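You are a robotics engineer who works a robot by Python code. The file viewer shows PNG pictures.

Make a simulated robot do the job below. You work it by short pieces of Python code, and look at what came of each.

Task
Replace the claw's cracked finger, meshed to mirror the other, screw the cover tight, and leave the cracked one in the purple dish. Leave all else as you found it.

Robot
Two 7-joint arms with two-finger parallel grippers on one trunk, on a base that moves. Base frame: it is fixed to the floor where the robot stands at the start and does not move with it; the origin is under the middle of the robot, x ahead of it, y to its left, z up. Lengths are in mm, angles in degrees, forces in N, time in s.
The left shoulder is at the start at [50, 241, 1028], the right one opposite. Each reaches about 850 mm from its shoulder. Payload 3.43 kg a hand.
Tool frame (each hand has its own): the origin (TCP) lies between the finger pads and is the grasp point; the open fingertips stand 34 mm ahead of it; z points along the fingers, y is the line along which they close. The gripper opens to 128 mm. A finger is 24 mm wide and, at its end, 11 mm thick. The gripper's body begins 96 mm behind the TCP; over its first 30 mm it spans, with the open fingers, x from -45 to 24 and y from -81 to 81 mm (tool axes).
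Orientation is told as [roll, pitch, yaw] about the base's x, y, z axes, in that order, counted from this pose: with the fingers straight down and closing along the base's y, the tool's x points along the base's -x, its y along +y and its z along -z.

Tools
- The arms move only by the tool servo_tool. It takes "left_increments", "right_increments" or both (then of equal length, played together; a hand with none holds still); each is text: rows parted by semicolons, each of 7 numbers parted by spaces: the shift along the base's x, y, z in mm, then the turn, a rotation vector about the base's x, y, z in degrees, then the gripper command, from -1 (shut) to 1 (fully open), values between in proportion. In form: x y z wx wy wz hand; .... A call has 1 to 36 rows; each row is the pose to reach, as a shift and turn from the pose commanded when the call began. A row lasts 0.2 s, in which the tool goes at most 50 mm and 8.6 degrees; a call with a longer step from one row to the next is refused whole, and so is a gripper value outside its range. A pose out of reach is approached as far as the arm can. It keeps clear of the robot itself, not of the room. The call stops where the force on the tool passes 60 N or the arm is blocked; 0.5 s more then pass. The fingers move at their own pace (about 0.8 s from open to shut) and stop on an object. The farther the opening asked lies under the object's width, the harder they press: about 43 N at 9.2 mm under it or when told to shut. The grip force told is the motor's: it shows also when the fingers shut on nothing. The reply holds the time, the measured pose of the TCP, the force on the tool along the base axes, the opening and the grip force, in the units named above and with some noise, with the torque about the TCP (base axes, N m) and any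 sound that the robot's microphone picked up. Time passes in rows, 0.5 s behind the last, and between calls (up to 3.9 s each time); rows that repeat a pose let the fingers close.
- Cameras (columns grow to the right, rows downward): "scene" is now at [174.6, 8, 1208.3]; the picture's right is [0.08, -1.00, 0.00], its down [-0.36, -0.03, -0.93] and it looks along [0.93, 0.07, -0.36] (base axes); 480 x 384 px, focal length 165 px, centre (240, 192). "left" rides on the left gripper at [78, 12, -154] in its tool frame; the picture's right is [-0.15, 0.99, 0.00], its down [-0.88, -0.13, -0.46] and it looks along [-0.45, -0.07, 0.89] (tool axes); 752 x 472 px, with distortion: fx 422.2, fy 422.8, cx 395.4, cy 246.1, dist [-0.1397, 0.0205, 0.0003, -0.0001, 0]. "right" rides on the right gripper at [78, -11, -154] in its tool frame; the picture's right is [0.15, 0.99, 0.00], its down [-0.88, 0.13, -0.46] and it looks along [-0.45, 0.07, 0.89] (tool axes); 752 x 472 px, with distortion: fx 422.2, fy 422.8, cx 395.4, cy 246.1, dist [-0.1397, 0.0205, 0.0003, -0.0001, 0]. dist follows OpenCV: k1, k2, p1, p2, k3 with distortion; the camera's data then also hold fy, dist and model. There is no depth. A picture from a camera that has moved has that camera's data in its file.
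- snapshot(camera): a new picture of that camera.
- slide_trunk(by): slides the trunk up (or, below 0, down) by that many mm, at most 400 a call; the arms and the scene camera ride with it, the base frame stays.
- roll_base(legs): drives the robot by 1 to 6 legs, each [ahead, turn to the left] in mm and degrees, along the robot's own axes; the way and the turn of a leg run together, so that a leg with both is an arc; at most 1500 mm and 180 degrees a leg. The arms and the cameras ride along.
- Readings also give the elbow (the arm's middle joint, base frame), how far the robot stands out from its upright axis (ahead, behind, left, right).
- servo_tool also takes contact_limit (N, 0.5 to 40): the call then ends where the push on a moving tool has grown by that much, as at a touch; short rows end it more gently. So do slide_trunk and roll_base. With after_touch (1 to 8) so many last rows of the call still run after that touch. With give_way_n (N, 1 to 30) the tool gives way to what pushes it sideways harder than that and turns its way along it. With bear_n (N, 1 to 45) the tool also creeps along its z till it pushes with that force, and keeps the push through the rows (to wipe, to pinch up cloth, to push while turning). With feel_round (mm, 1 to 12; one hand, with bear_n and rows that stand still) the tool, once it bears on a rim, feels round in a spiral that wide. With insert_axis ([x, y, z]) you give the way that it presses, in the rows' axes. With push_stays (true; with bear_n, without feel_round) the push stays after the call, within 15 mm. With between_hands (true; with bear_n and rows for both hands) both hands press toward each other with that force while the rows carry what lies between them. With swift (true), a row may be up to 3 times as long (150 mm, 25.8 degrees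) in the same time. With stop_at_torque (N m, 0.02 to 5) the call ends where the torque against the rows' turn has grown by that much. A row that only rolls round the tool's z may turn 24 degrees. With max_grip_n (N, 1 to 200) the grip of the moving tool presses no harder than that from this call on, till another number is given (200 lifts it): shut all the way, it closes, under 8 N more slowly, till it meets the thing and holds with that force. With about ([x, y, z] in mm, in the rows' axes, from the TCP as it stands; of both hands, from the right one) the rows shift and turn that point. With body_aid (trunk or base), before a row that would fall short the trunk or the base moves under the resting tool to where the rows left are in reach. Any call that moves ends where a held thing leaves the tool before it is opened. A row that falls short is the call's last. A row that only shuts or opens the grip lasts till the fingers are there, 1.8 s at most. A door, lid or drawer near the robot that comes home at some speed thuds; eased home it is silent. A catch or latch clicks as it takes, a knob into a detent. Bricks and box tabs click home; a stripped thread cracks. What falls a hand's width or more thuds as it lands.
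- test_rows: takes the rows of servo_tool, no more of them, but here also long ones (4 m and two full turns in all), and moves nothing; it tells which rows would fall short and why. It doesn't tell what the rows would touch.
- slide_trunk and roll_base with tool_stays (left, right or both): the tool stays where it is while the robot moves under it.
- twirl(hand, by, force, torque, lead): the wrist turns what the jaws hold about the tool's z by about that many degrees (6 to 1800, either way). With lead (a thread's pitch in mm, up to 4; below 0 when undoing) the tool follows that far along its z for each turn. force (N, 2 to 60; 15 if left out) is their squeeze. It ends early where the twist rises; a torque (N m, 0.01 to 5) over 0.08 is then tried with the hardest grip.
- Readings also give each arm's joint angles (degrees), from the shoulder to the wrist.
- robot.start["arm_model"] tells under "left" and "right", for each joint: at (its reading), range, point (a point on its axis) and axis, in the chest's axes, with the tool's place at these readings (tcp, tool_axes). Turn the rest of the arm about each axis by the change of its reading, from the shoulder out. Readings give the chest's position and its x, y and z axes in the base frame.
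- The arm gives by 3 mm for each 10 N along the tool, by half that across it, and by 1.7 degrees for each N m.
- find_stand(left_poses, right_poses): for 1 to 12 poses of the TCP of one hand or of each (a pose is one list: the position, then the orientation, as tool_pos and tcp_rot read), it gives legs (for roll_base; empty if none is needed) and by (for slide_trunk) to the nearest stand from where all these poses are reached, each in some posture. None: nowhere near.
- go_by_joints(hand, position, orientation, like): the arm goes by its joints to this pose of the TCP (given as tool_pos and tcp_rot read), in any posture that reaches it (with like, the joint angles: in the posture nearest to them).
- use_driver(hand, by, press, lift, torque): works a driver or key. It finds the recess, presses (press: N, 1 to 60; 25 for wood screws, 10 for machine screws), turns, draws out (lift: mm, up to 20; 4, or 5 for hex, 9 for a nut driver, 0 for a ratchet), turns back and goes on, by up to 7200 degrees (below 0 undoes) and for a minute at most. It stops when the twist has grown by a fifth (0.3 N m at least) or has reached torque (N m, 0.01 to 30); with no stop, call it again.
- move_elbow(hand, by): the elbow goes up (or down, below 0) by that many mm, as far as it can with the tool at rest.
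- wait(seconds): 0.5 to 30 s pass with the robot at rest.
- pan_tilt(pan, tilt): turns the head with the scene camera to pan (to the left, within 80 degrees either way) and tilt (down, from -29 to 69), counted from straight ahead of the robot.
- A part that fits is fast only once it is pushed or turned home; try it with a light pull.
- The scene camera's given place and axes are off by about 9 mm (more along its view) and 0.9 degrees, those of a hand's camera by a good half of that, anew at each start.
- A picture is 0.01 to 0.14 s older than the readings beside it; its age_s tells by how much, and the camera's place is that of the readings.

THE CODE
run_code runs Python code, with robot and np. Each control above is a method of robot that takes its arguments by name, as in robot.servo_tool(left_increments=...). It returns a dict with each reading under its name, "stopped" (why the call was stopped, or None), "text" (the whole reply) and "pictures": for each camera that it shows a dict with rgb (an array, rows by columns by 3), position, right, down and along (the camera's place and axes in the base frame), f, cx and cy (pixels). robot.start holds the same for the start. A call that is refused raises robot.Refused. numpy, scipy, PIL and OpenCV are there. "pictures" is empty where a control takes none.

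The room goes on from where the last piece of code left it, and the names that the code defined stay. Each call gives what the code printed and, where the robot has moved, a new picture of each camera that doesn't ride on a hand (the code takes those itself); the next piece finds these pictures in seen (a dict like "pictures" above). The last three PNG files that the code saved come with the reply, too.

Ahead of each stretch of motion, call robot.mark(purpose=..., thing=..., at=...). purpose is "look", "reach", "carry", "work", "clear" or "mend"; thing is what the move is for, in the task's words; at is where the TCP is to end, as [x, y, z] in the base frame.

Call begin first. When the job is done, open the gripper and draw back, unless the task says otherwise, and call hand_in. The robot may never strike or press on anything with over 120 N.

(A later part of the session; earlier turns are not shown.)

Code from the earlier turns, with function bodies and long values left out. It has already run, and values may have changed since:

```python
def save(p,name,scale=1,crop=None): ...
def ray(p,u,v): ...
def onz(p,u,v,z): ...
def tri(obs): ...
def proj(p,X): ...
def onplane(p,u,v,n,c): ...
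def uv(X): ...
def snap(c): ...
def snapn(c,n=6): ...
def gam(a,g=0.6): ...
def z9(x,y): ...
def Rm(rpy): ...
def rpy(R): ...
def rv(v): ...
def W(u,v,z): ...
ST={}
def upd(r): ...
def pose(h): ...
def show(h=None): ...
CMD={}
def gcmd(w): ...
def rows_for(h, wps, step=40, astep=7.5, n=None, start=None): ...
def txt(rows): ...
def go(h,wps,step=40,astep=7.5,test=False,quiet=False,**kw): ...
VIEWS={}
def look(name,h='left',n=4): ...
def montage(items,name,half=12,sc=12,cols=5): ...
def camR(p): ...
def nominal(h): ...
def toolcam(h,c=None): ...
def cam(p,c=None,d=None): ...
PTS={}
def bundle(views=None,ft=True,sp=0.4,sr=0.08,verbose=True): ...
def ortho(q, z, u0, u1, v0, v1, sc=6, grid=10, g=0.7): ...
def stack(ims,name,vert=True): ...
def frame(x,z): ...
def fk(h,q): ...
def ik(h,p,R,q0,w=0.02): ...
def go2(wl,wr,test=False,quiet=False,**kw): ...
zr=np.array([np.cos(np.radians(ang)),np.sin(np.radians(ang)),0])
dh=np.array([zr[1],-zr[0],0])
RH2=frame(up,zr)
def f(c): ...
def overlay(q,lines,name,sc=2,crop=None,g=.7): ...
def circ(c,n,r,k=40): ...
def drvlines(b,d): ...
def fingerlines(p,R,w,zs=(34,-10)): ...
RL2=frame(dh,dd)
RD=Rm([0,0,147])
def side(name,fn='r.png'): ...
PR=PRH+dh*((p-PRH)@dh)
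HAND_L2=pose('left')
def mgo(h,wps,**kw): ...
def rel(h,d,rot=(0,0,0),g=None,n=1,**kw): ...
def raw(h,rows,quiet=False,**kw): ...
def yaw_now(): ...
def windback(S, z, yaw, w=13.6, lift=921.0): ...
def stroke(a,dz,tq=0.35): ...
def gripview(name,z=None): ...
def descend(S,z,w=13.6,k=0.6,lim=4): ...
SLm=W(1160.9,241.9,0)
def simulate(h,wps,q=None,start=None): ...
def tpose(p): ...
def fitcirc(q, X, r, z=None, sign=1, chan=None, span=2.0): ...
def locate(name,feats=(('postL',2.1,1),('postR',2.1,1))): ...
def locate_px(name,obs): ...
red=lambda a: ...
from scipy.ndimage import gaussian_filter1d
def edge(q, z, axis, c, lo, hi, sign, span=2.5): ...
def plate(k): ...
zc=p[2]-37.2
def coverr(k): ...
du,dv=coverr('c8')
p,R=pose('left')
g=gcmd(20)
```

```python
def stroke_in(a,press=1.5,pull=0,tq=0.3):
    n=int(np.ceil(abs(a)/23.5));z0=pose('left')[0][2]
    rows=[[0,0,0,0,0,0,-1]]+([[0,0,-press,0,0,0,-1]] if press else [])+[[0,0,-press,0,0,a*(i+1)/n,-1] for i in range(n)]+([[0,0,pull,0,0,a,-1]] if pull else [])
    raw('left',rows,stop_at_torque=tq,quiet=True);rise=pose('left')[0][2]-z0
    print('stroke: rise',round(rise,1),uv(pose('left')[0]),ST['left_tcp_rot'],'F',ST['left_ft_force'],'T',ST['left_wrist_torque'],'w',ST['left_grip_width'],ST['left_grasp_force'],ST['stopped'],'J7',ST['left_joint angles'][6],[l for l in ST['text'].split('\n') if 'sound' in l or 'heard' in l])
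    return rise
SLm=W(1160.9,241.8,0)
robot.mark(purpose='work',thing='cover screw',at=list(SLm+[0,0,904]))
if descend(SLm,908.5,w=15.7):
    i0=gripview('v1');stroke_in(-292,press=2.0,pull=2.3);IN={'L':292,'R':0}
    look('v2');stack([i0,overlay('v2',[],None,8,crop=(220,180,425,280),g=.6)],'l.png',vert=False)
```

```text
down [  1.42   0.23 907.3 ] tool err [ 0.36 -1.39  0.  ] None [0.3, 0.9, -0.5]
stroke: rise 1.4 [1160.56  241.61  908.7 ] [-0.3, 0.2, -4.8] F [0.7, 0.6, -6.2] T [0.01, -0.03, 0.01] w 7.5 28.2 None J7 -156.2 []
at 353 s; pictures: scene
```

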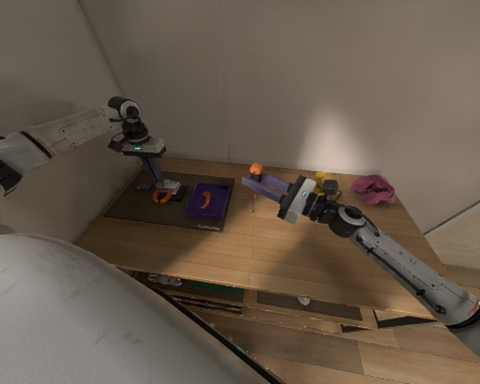

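```python
ims=[overlay('v2',[],None,8,crop=(345,180,425,280),g=.6)]
for k in range(3):
    if not windback(SLm,max(905.2,908.2-IN['L']/450),287,lift=919.5): break
    stroke_in(-292,press=0);IN['L']+=292;ims.append(gripview('v3_%d'%k))
    if ST['stopped']: break
stack([ortho(k,868,1135,1175,160,260,sc=9,grid=5) for k in('v2','v3_0','v3_1','v3_2') if k in VIEWS],'m3.png');print(IN)
```

```text
above [ -1.74   0.55 921.9 ] None
down [  0.33   0.1  907.9 ] tool err [ 0.04 -0.34  0.  ] None [-0.6, 0.0, -0.5]
stroke: rise -1.1 [1160.99  242.17  906.8 ] [-0.3, 0.0, -5.3] F [-0.3, -0.5, 0.6] T [0.0, 0.03, -0.01] w 7.7 22.5 None J7 -156.6 []
above [  1.57   0.65 922.8 ] None
down [ -1.26  -0.09 905.9 ] tool err [-0.42  1.19 -0.  ] None [0.3, 0.2, -0.6]
stroke: rise -0.8 [1160.96  241.56  905.1 ] [-0.1, 0.1, -4.8] F [-0.6, 0.3, -0.6] T [0.01, -0.02, -0.01] w 7.9 24.8 None J7 -155.9 []
above [ -0.44  -0.2  922.2 ] None
down [ -0.33  -0.29 906.  ] tool err [ 0.13  0.42 -0.  ] None [-0.6, 0.1, -0.8]
stroke: rise 0.0 [1161.76  242.46  906.  ] [-0.3, 0.2, -5.4] F [2.2, 0.2, 0.3] T [0.02, -0.11, 0.04] w 7.4 34.5 None J7 -156.7 []
{'L': 1168, 'R': 0}
at 380 s; pictures: scene, m3.png
```

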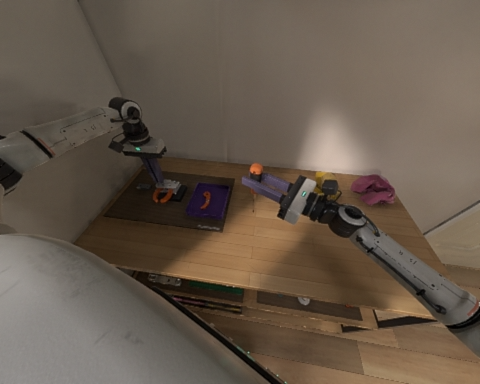

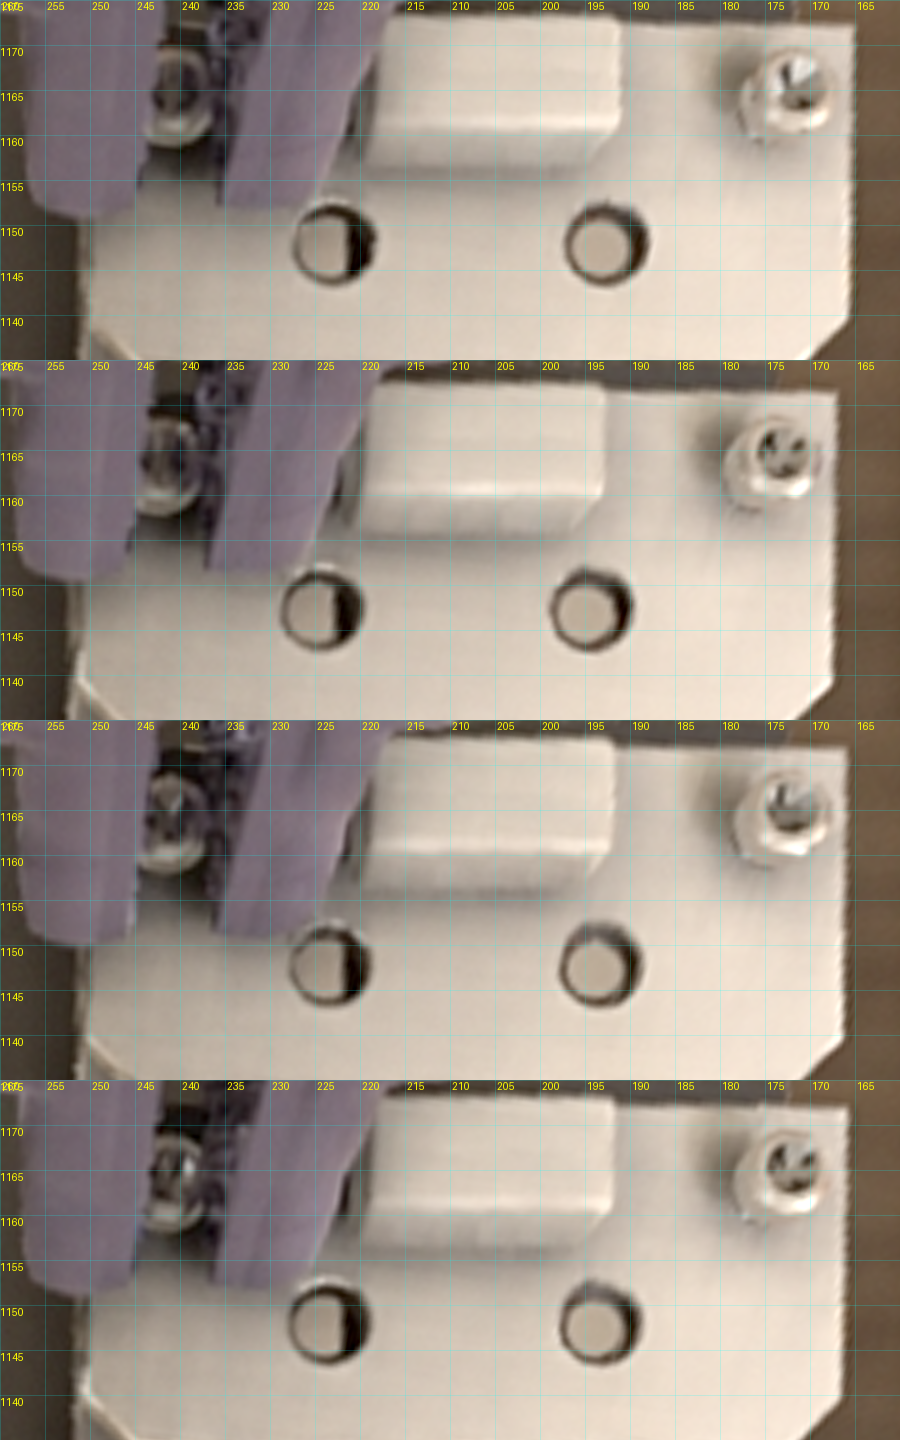

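```python
for k in range(2):
    ok=windback(SLm,905.2,287,lift=919.5)
    if not ok and pose('left')[0][2]>905.5: break
    stroke_in(-292,press=0 if ok else -0.8);IN['L']+=292;look('v4_%d'%k)
    if ST['stopped']: break
print(IN)
if IN['L']>1700 and not ST['stopped']:
    SRm=W(1160.8,175.8,0);g=gcmd(13.6)
    robot.mark(purpose='reach',thing='cover screw',at=list(SRm+[0,0,908.5]))
    p,R=pose('left');d=SRm-SLm;a=287-yaw_now();h=922-p[2]
    rows=[[0,0,0,0,0,0,g],[0,0,h-1,0,0,0,g],[0,0,h,0,0,3,g]]
    rows+=[list(d*(i+1)/4+[0,0,h])+[0,0,3+8*(i+1),g] for i in range(4)]
    n=11;rows+=[list(d+[0,0,h])+[0,0,35+(a-35)*(i+1)/n,g] for i in range(n)]
    raw('left',rows);look('w0')
stack([ortho(k,868,1135,1175,160,260,sc=9,grid=5) for k in('v4_0','v4_1','w0') if k in VIEWS],'m4.png')
look('rw0','right',8);stack([overlay(k,[],None,14,crop=(270,180,340,250)) for k in('rh2','rw0')],'r2.png',vert=False)
```

```text
above [ -0.2   -0.57 918.7 ] None
down [  1.24   0.   906.1 ] tool err [ 0.51 -1.14  0.  ] None [0.5, -0.1, -0.6]
stroke: rise -1.2 [1160.67  241.53  904.9 ] [0.0, 0.1, -4.8] F [-0.6, -0.5, 0.0] T [-0.01, 0.01, -0.03] w 7.8 27.9 None J7 -155.7 []
above [ -0.21  -0.47 921.6 ] None
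down [  0.49   1.22 906.2 ] tool err [-0.92 -0.95 -0.  ] None [1.2, -0.9, 0.1]
stroke: rise -1.8 [1161.06  240.77  904.4 ] [-0.2, 0.5, -5.3] F [-2.1, -1.4, 0.4] T [0.01, 0.08, 0.03] w 7.4 18.0 None J7 -156.8 []
{'L': 1752, 'R': 0}
left pos [1173.6, 37.5, 923.4] uv [1160.9  176.2  923.4] rot [0.0, 0.2, -72.5] F [0.0, -0.3, 0.9] T [-0.02, -0.04, 0.02] w 13.6 g 0.1 
   J [33.4, 66.8, -20.9, 89.4, -110.1, 103.9, 144.2] elbow uv [ 898.08  304.38 1089.6 ]
stopped None clock 403.4 chest [555.2, -193.7, 1190.1]
  > left joints allow a turn about the tool's z of: [310.0, -30.0]
  > stops so far: 1
at 403 s; pictures: scene, m4.png, r2.png
```

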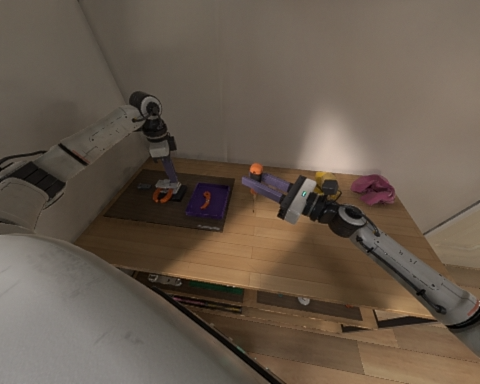

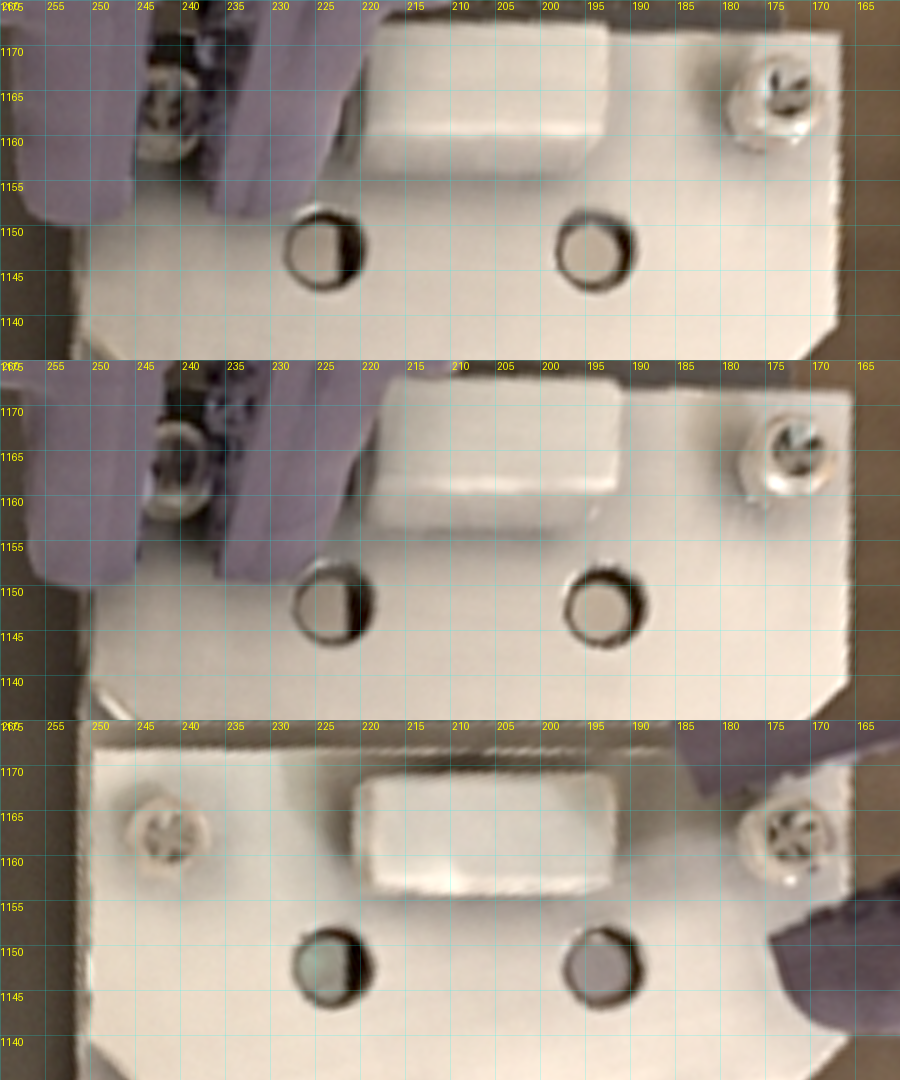

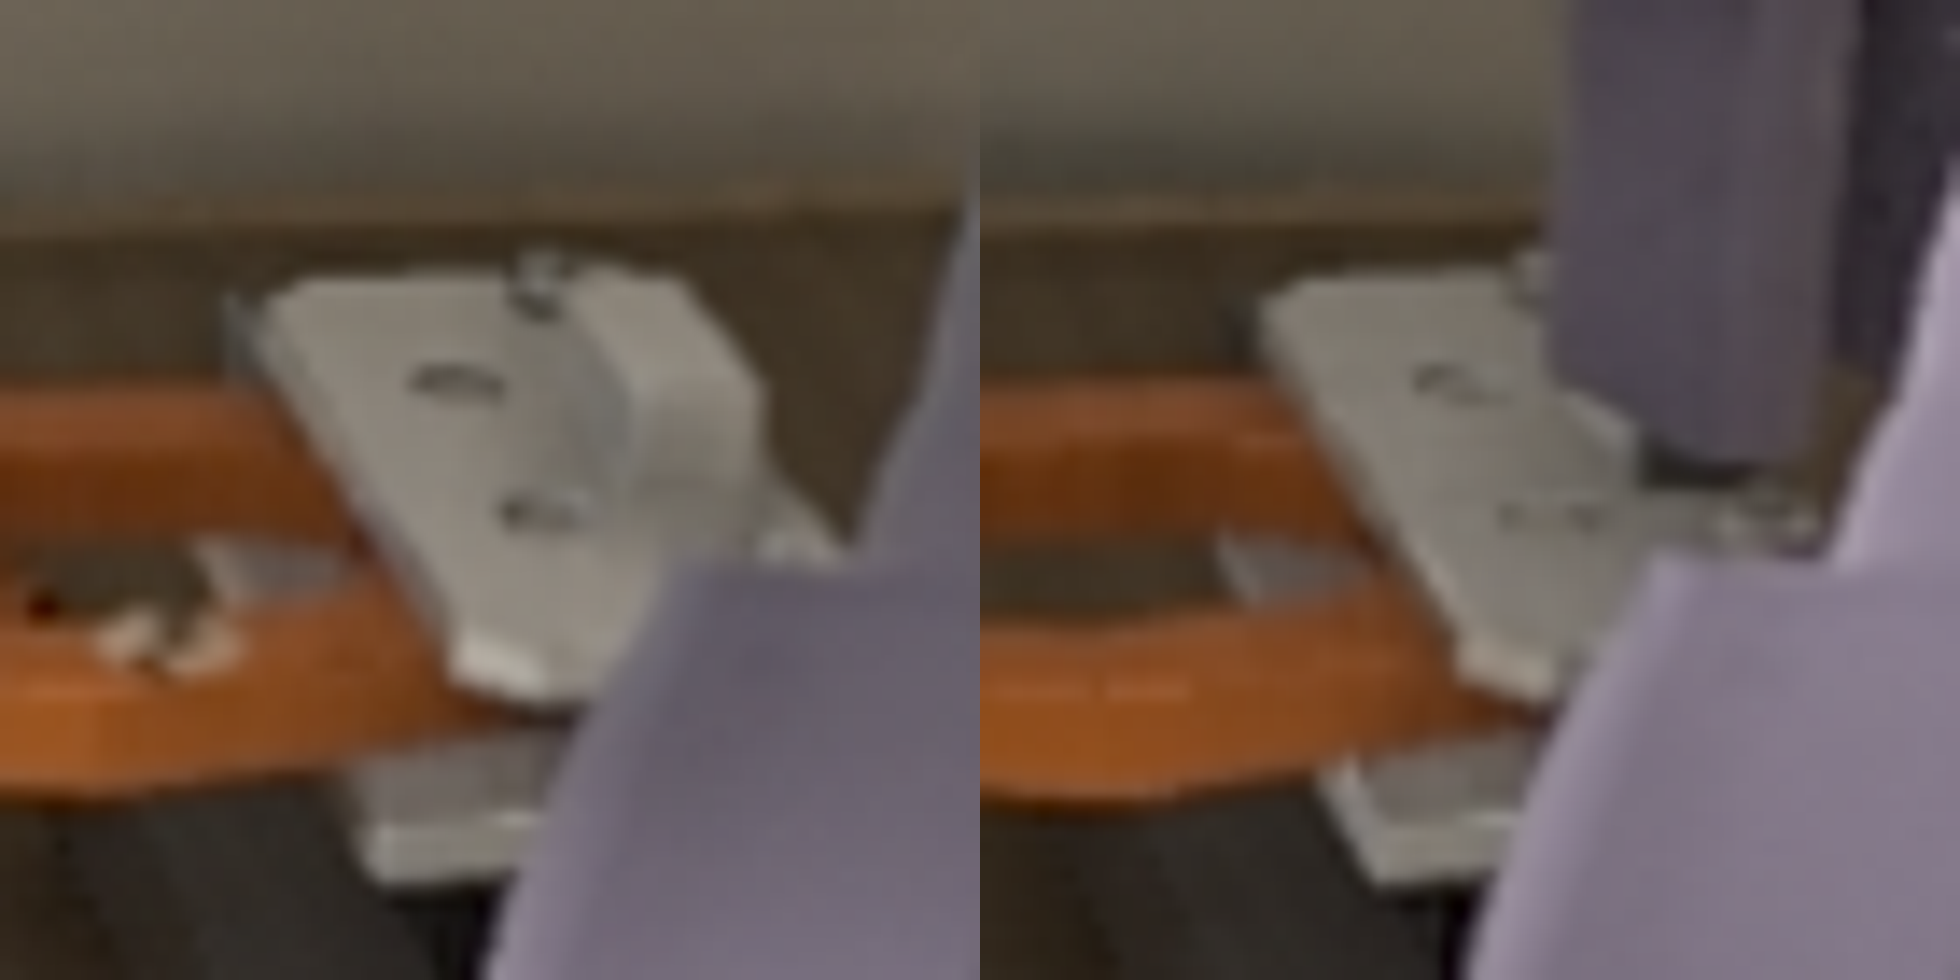

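```python
robot.mark(purpose='work',thing='cover screw',at=list(SRm+[0,0,904]))
if descend(SRm,908.3):
    stroke_in(-292,press=2.0,pull=2.3);IN['R']+=292
    look('w1');overlay('w1',[],'l3.png',8,crop=(340,160,540,280),g=.6)
```

```text
down [ -0.73  -1.01 907.7 ] tool err [0.62 1.09 0.  ] None [1.2, 0.0, -0.1]
stroke: rise -0.9 [1161.45  175.86  906.8 ] [-0.3, 0.5, -4.8] F [0.3, -0.7, -4.5] T [-0.04, -0.05, 0.0] w 7.9 24.5 None J7 -146.1 []
at 409 s; pictures: scene, l3.png
```

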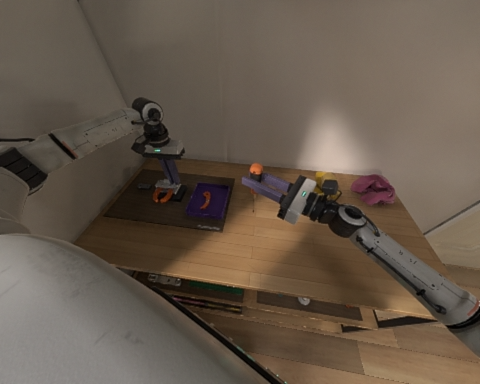

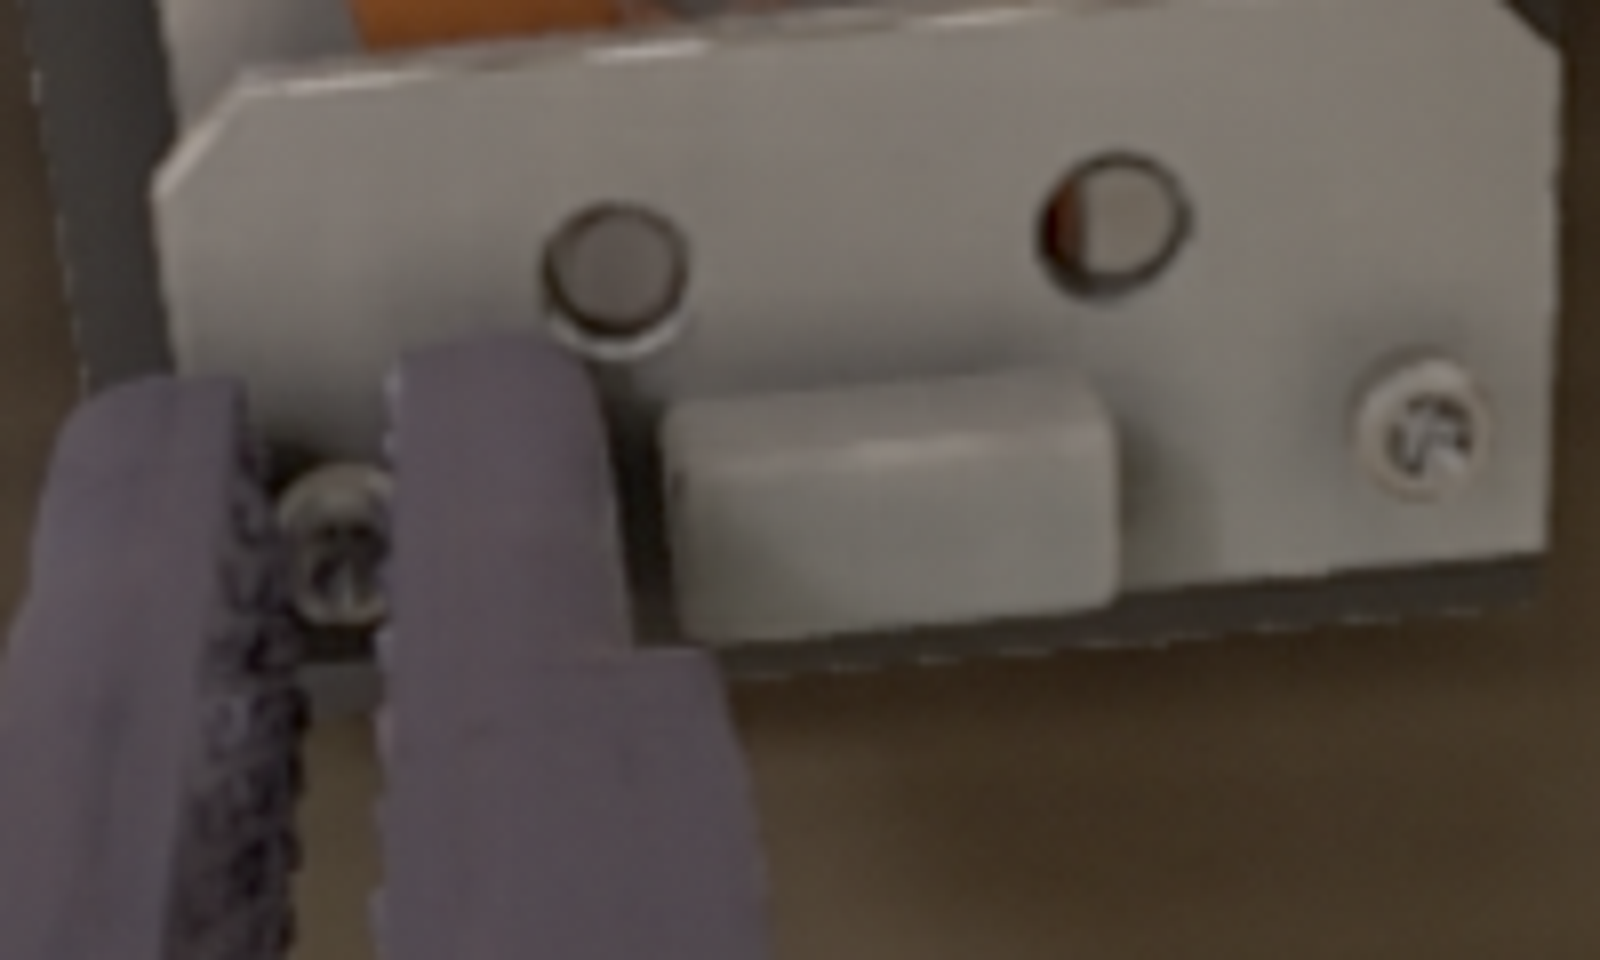

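```python
for k in range(5):
    ok=windback(SRm,max(905.2,908.0-IN['R']/450),287,lift=919.5)
    if not ok and pose('left')[0][2]>905.5: break
    stroke_in(-292,press=0 if ok else -0.8);IN['R']+=292;look('w2_%d'%k)
    if ST['stopped']: break
print(IN);show('left')
stack([ortho(k,868,1135,1175,160,260,sc=9,grid=5) for k in('w1','w2_0','w2_2','w2_4') if k in VIEWS],'m5.png')
```

```text
above [  0.75   0.88 924.3 ] None
down [  0.28   0.62 907.1 ] tool err [-0.45 -0.51  0.  ] None [-0.7, 0.4, 0.3]
stroke: rise -1.3 [1160.07  175.59  905.8 ] [0.0, 0.2, -4.7] F [-1.5, -0.2, -0.1] T [0.0, 0.0, -0.01] w 7.9 17.9 None J7 -146.0 []
above [  0.07   0.69 921.8 ] None
down [ -0.86  -0.83 907.6 ] tool err [0.41 1.12 0.  ] None [-0.1, 0.4, 0.9]
stroke: rise -1.3 [1160.46  176.54  906.3 ] [-0.3, 0.2, -5.1] F [-0.7, 0.5, 0.5] T [-0.03, 0.03, -0.03] w 7.6 27.6 None J7 -146.4 []
above [  0.53   0.24 921.2 ] None
down [  0.03  -1.53 905.  ] tool err [1.41 0.58 0.  ] None [0.0, -0.2, -0.4]
stroke: rise 0.4 [1161.37  176.55  905.4 ] [0.3, -0.2, -5.1] F [2.1, 2.4, -1.5] T [0.01, -0.09, 0.02] w 7.9 24.1 None J7 -145.9 []
above [  0.62  -0.55 921.4 ] None
down [ -1.31  -1.28 905.5 ] tool err [0.64 1.72 0.  ] None [-0.1, -0.9, -0.8]
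stroke: rise -2.0 [1160.03  176.8   903.5 ] [-0.4, -0.3, -5.1] F [2.0, 0.1, -0.2] T [0.02, -0.08, 0.01] w 8.3 19.6 None J7 -146.0 []
above [ -0.66  -0.8  922.6 ] None
down [ -0.43  -0.17 904.3 ] tool err [-0.02  0.47 -0.  ] None [0.0, 0.2, 0.1]
stroke: rise -1.3 [1160.05  175.79  903.  ] [-0.2, 0.4, -4.9] F [-0.1, 0.2, -0.4] T [-0.06, -0.02, 0.0] w 8.0 32.4 None J7 -146.1 []
{'L': 1752, 'R': 1752}
left pos [1172.7, 37.2, 903.0] uv [1160.05  175.79  903.  ] rot [-0.2, 0.4, -4.9] F [-0.1, 0.2, -0.4] T [-0.06, -0.02, 0.0] w 8.0 g 32.4 
   J [44.5, 73.8, -42.7, 88.8, -101.3, 92.9, -146.1] elbow uv [ 896.48  316.98 1127.3 ]
stopped None clock 454.9 chest [555.0, -193.6, 1190.6]
  > left joints allow a turn about the tool's z of: [20.0, -320.0]
  > stops so far: 1
at 455 s; pictures: scene, m5.png
```

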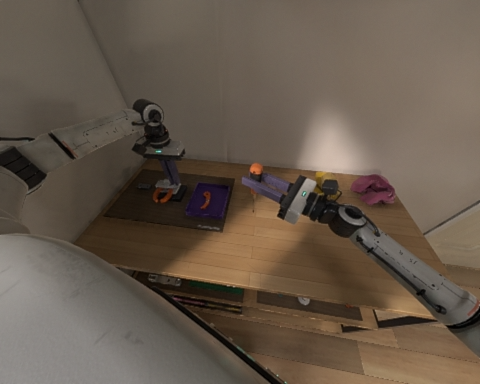

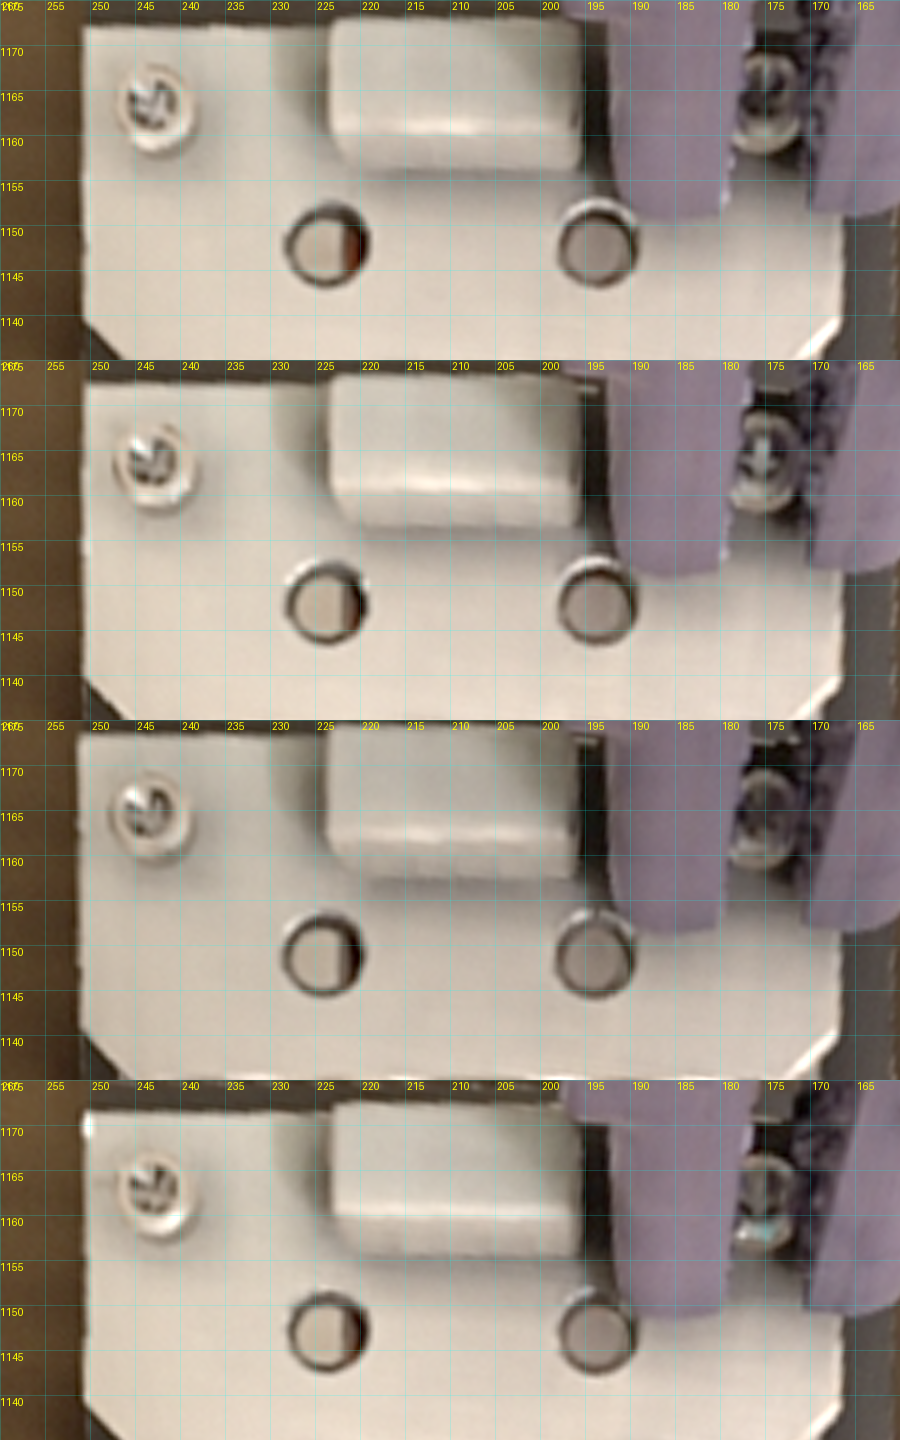

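```python
p,R=pose('left');CMD.pop('left',None);pl,Rl=HAND_L2;g=gcmd(13.6);g2=gcmd(50)
PL4=pl.copy();RL4=RL2
wps=[(None,None,g,1),(p+[0,0,18],R,g,1),(p+[0,0,45],Rm([0,0,3]),g,1),(PL4+[25,65,88],Rm([0,0,123]),g2,15),(PL4+[8,20,88],Rm([0,0,139]),g2,2),(PL4+[0,0,78],RL4,g2,1)]
go('left',wps,test=True)
o=simulate('left',[w[:3] for w in wps]+[(PL4,RL4,0),(PTS['sR']+[0,0,182],RD,0),(PTS['sL']+[0,0,182],RD,0)])
for x in o[::10]+o[-1:]: print(*x)
```

```text
21 every row is in reach
[1160.  176.  903.] [  44.   74.  -43.   89. -101.   93. -146.] [ 897.  319. 1129.] 0.0
[1155.  158.  960.] [  51.   73.  -40.   92. -101.  102. -126.] [ 906.  314. 1137.] 0.0
[1139.   98. 1002.] [  57.   66.  -39.   98. -101.  112.  -86.] [ 933.  287. 1128.] 0.0
[1123.   38. 1043.] [ 73.  60. -51. 100. -95. 115. -45.] [ 962.  258. 1154.] 0.0
[1107.  -22. 1084.] [ 88.  53. -63.  99. -87. 115.  -6.] [ 987.  222. 1192.] 0.0
[1091.  -83. 1117.] [ 97.  44. -69.  95. -82. 115.  30.] [1004.  175. 1226.] 0.0
[1077. -137. 1092.] [ 95.  38. -72.  94. -83. 109.  55.] [1014.  142. 1218.] 0.0
[1081. -122. 1030.] [ 88.  42. -74.  99. -88. 103.  53.] [1010.  165. 1189.] 0.0
[1101.  -46. 1036.] [ 88.  54. -73. 101. -87. 105.  44.] [ 986.  223. 1190.] 0.0
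[1122.   31. 1042.] [ 88.  64. -72. 100. -87. 106.  33.] [ 957.  269. 1192.] 0.0
[1142.  107. 1048.] [ 89.  71. -71.  95. -89. 107.  20.] [ 929.  300. 1194.] 0.0
[1161.  183. 1053.] [ 89.  76. -71.  86. -91. 108.   6.] [ 909.  318. 1196.] 0.0
[1161.  242. 1054.] [ 90.  81. -71.  81. -93. 108.  -4.] [ 890.  332. 1197.] 0.0
at 455 s; pictures: scene
```

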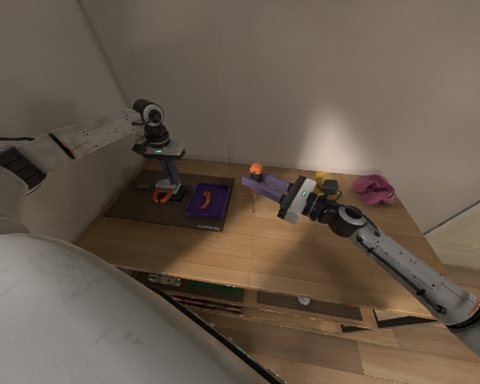

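```python
robot.mark(purpose='reach',thing='screwdriver',at=list(PL4))
go('left',wps+[(PL4-RL4[:,2]*55,RL4,g2,1)],max_grip_n=200)
look('h6');look('rh7','right');show('right')
stack([overlay(k,[],None,4,crop=(280,110,520,300)) for k in('h2','h6')],'l4.png',vert=False)
stack([overlay(k,[],None,3,crop=(280,0,540,380)) for k in('rh2','rh7')],'r4.png',vert=False)
```

```text
left pos [1055.9, -262.0, 1085.2] uv [1079.49 -135.13 1085.2 ] rot [1.7, 0.0, 147.1] F [-0.3, -0.1, -1.2] T [0.0, -0.03, 0.01] w 49.9 g 0.1 
   J [108.8, 39.7, -92.1, 94.5, -73.6, 97.3, 51.9] elbow uv [ 999.56  156.86 1272.  ]
stopped None clock 460.2 chest [555.0, -193.6, 1190.8]
  > left joints allow a turn about the tool's z of: [220.0, -120.0]
  > stops so far: 1
right pos [1051.0, -266.9, 1010.4] uv [1075.21 -140.58 1010.4 ] rot [122.0, 89.9, -0.9] F [-1.1, -0.5, 0.6] T [0.02, 0.0, -0.01] w 28.4 g 43.2 
   J [54.6, 17.5, -74.3, 84.8, -33.9, 23.5, -89.9] elbow uv [ 734.75 -532.75 1022.2 ]
stopped None clock 460.2 chest [555.0, -193.6, 1190.8]
  > left joints allow a turn about the tool's z of: [220.0, -120.0]
  > stops so far: 1
at 460 s; pictures: scene, l4.png, r4.png
```

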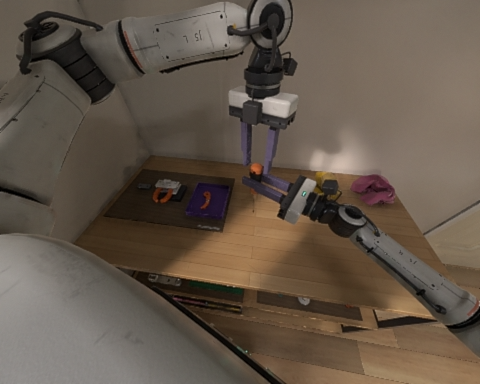

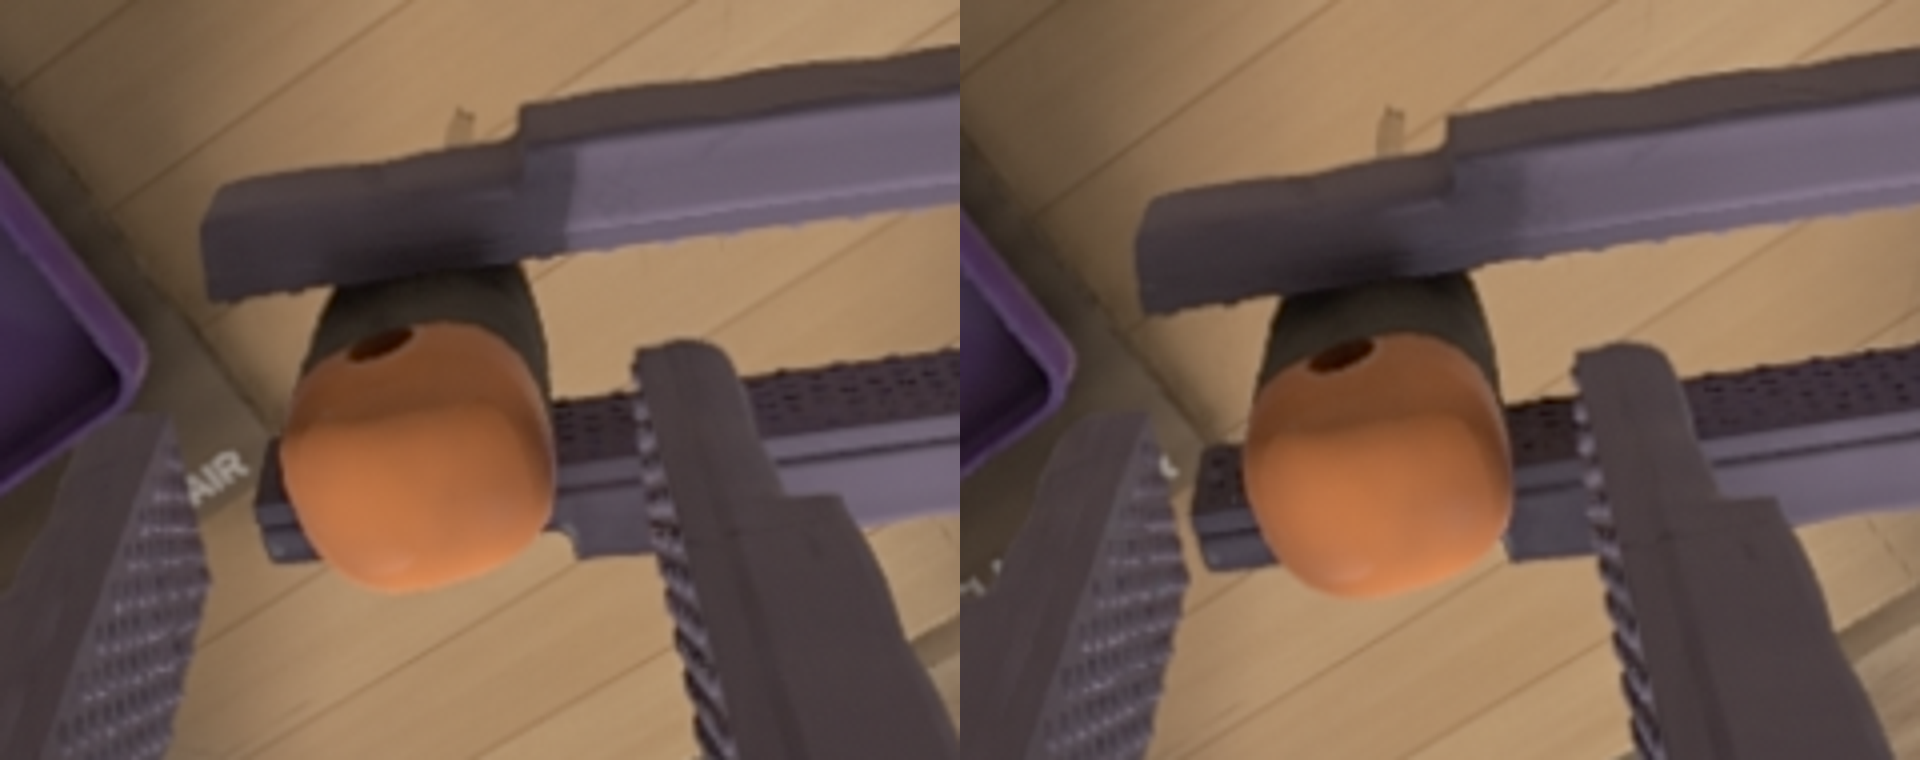

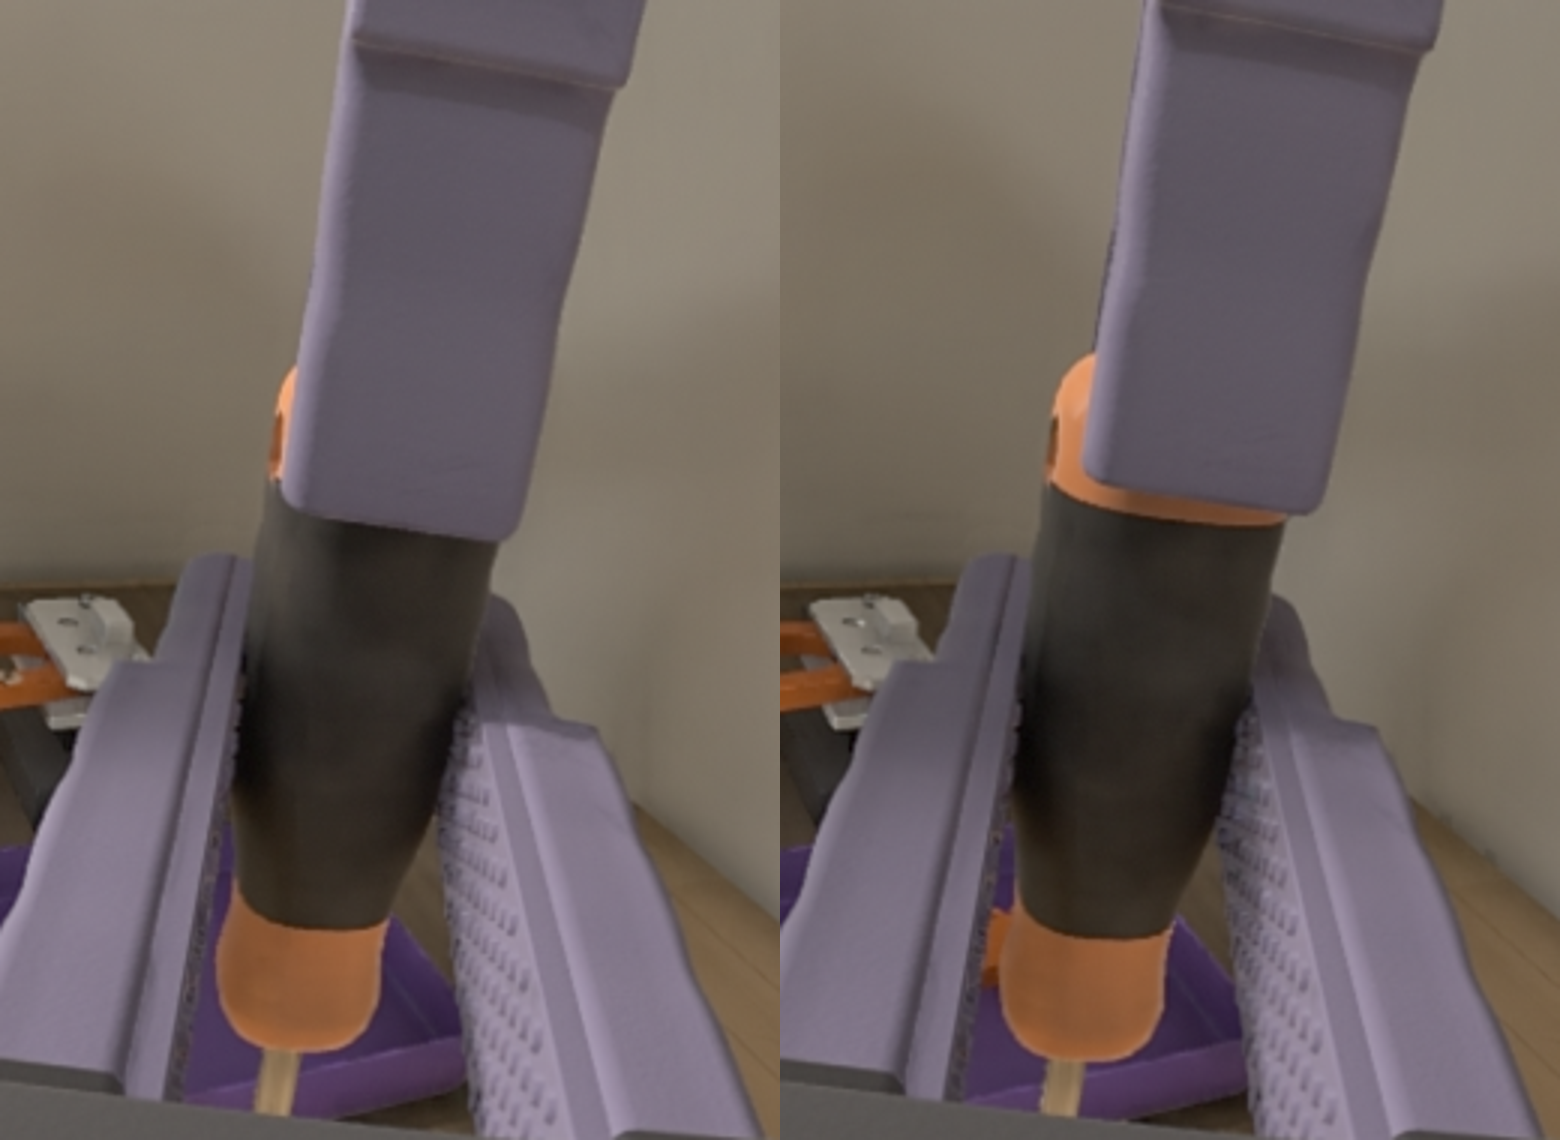

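```python
PL5=PL4-dh*1.6
go('left',[(PL5-RL4[:,2]*38,RL4,g2,1),(PL5,RL4,g2,2)])
if np.linalg.norm(ST['left_ft_force'])<5:
    go('left',[(None,None,-1,1)]);print(ST['right_ft_force']);HAND_L3=pose('left');HAND_R3=pose('right')
    if 27<ST['left_grip_width']<36 and ST['left_grasp_force']>38:
        robot.mark(purpose='clear',thing='screwdriver',at=list(PR-zr*70))
        go('right',[(None,None,gcmd(52),1),(PR-zr*70,RH2,gcmd(100),2)],quiet=True)
        look('h7');look('rh8','right')
        TIP=np.array([0.,1.,173.]);P=SLm+[0,0,872.6+11]-RD@TIP
        robot.mark(purpose='carry',thing='screwdriver',at=list(P))
        p,R=pose('left')
        go('left',[(p+(P-p)*0.45+[0,0,32],RD,-1,5),(P+(p-P)*0.06+[0,0,20],RD,-1,5),(P+[0,0,10],RD,-1,1),(P,RD,-1,1)])
        look('x0');q=cam('x0');p,R=tpose(VIEWS['x0'])
        overlay(q,[[p+R@TIP],[PTS['sL']],[PTS['sR']],[PTS['pL']],[PTS['pR']],[PTS['b1']]],'l5.png',8,crop=(310,95,490,220))
        ims=[]
        for k in('h4','h7'):
            p,R=tpose(VIEWS[k]);ims.append(overlay(k,[[p+R@TIP]],None,16,crop=(365,140,410,190)))
        stack(ims,'m6.png',vert=False);side('rx0').save('r5.png')
```

```text
left pos [1051.8, -263.3, 1031.3] uv [1075.58 -136.91 1031.3 ] rot [1.7, -0.1, 147.0] F [-0.9, -0.4, -0.2] T [0.0, 0.01, 0.03] w 49.9 g 0.0 
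   J [103.5, 41.0, -94.3, 98.3, -78.2, 91.7, 53.3] elbow uv [1004.38  160.35 1247.2 ]
stopped None clock 461.3 chest [554.9, -193.6, 1190.8]
  > left joints allow a turn about the tool's z of: [220.0, -120.0]
  > stops so far: 1
left pos [1053.5, -263.1, 1030.5] uv [1077.24 -136.51 1030.5 ] rot [1.7, -0.1, 147.0] F [0.3, 0.1, 0.6] T [-0.01, -0.01, 0.02] w 32.5 g 42.6 
   J [103.5, 41.0, -94.2, 98.3, -78.1, 91.8, 53.2] elbow uv [1005.34  160.77 1249.1 ]
stopped None clock 462.3 chest [555.0, -193.6, 1190.8]
  > left_mean force: [-0.4, 0.15, 0.02]
  > right_mean force: [0.2, 0.06, -0.09]
  > left joints allow a turn about the tool's z of: [220.0, -120.0]
  > stops so far: 1
[0.3, -0.8, -0.4]
left pos [1180.9, 103.6, 1058.3] uv [1160.33  242.69 1058.3 ] rot [-0.1, -0.3, 147.0] F [-0.5, -0.4, -0.3] T [-0.02, -0.03, 0.01] w 32.5 g 43.6 
   J [106.7, 80.8, -90.7, 80.5, -90.0, 106.2, -4.3] elbow uv [ 886.31  333.79 1208.2 ]
stopped None clock 466.9 chest [554.9, -193.6, 1191.1]
  > left joints allow a turn about the tool's z of: [160.0, -170.0]
  > stops so far: 1
at 467 s; pictures: scene, l5.png, m6.png, r5.png
```

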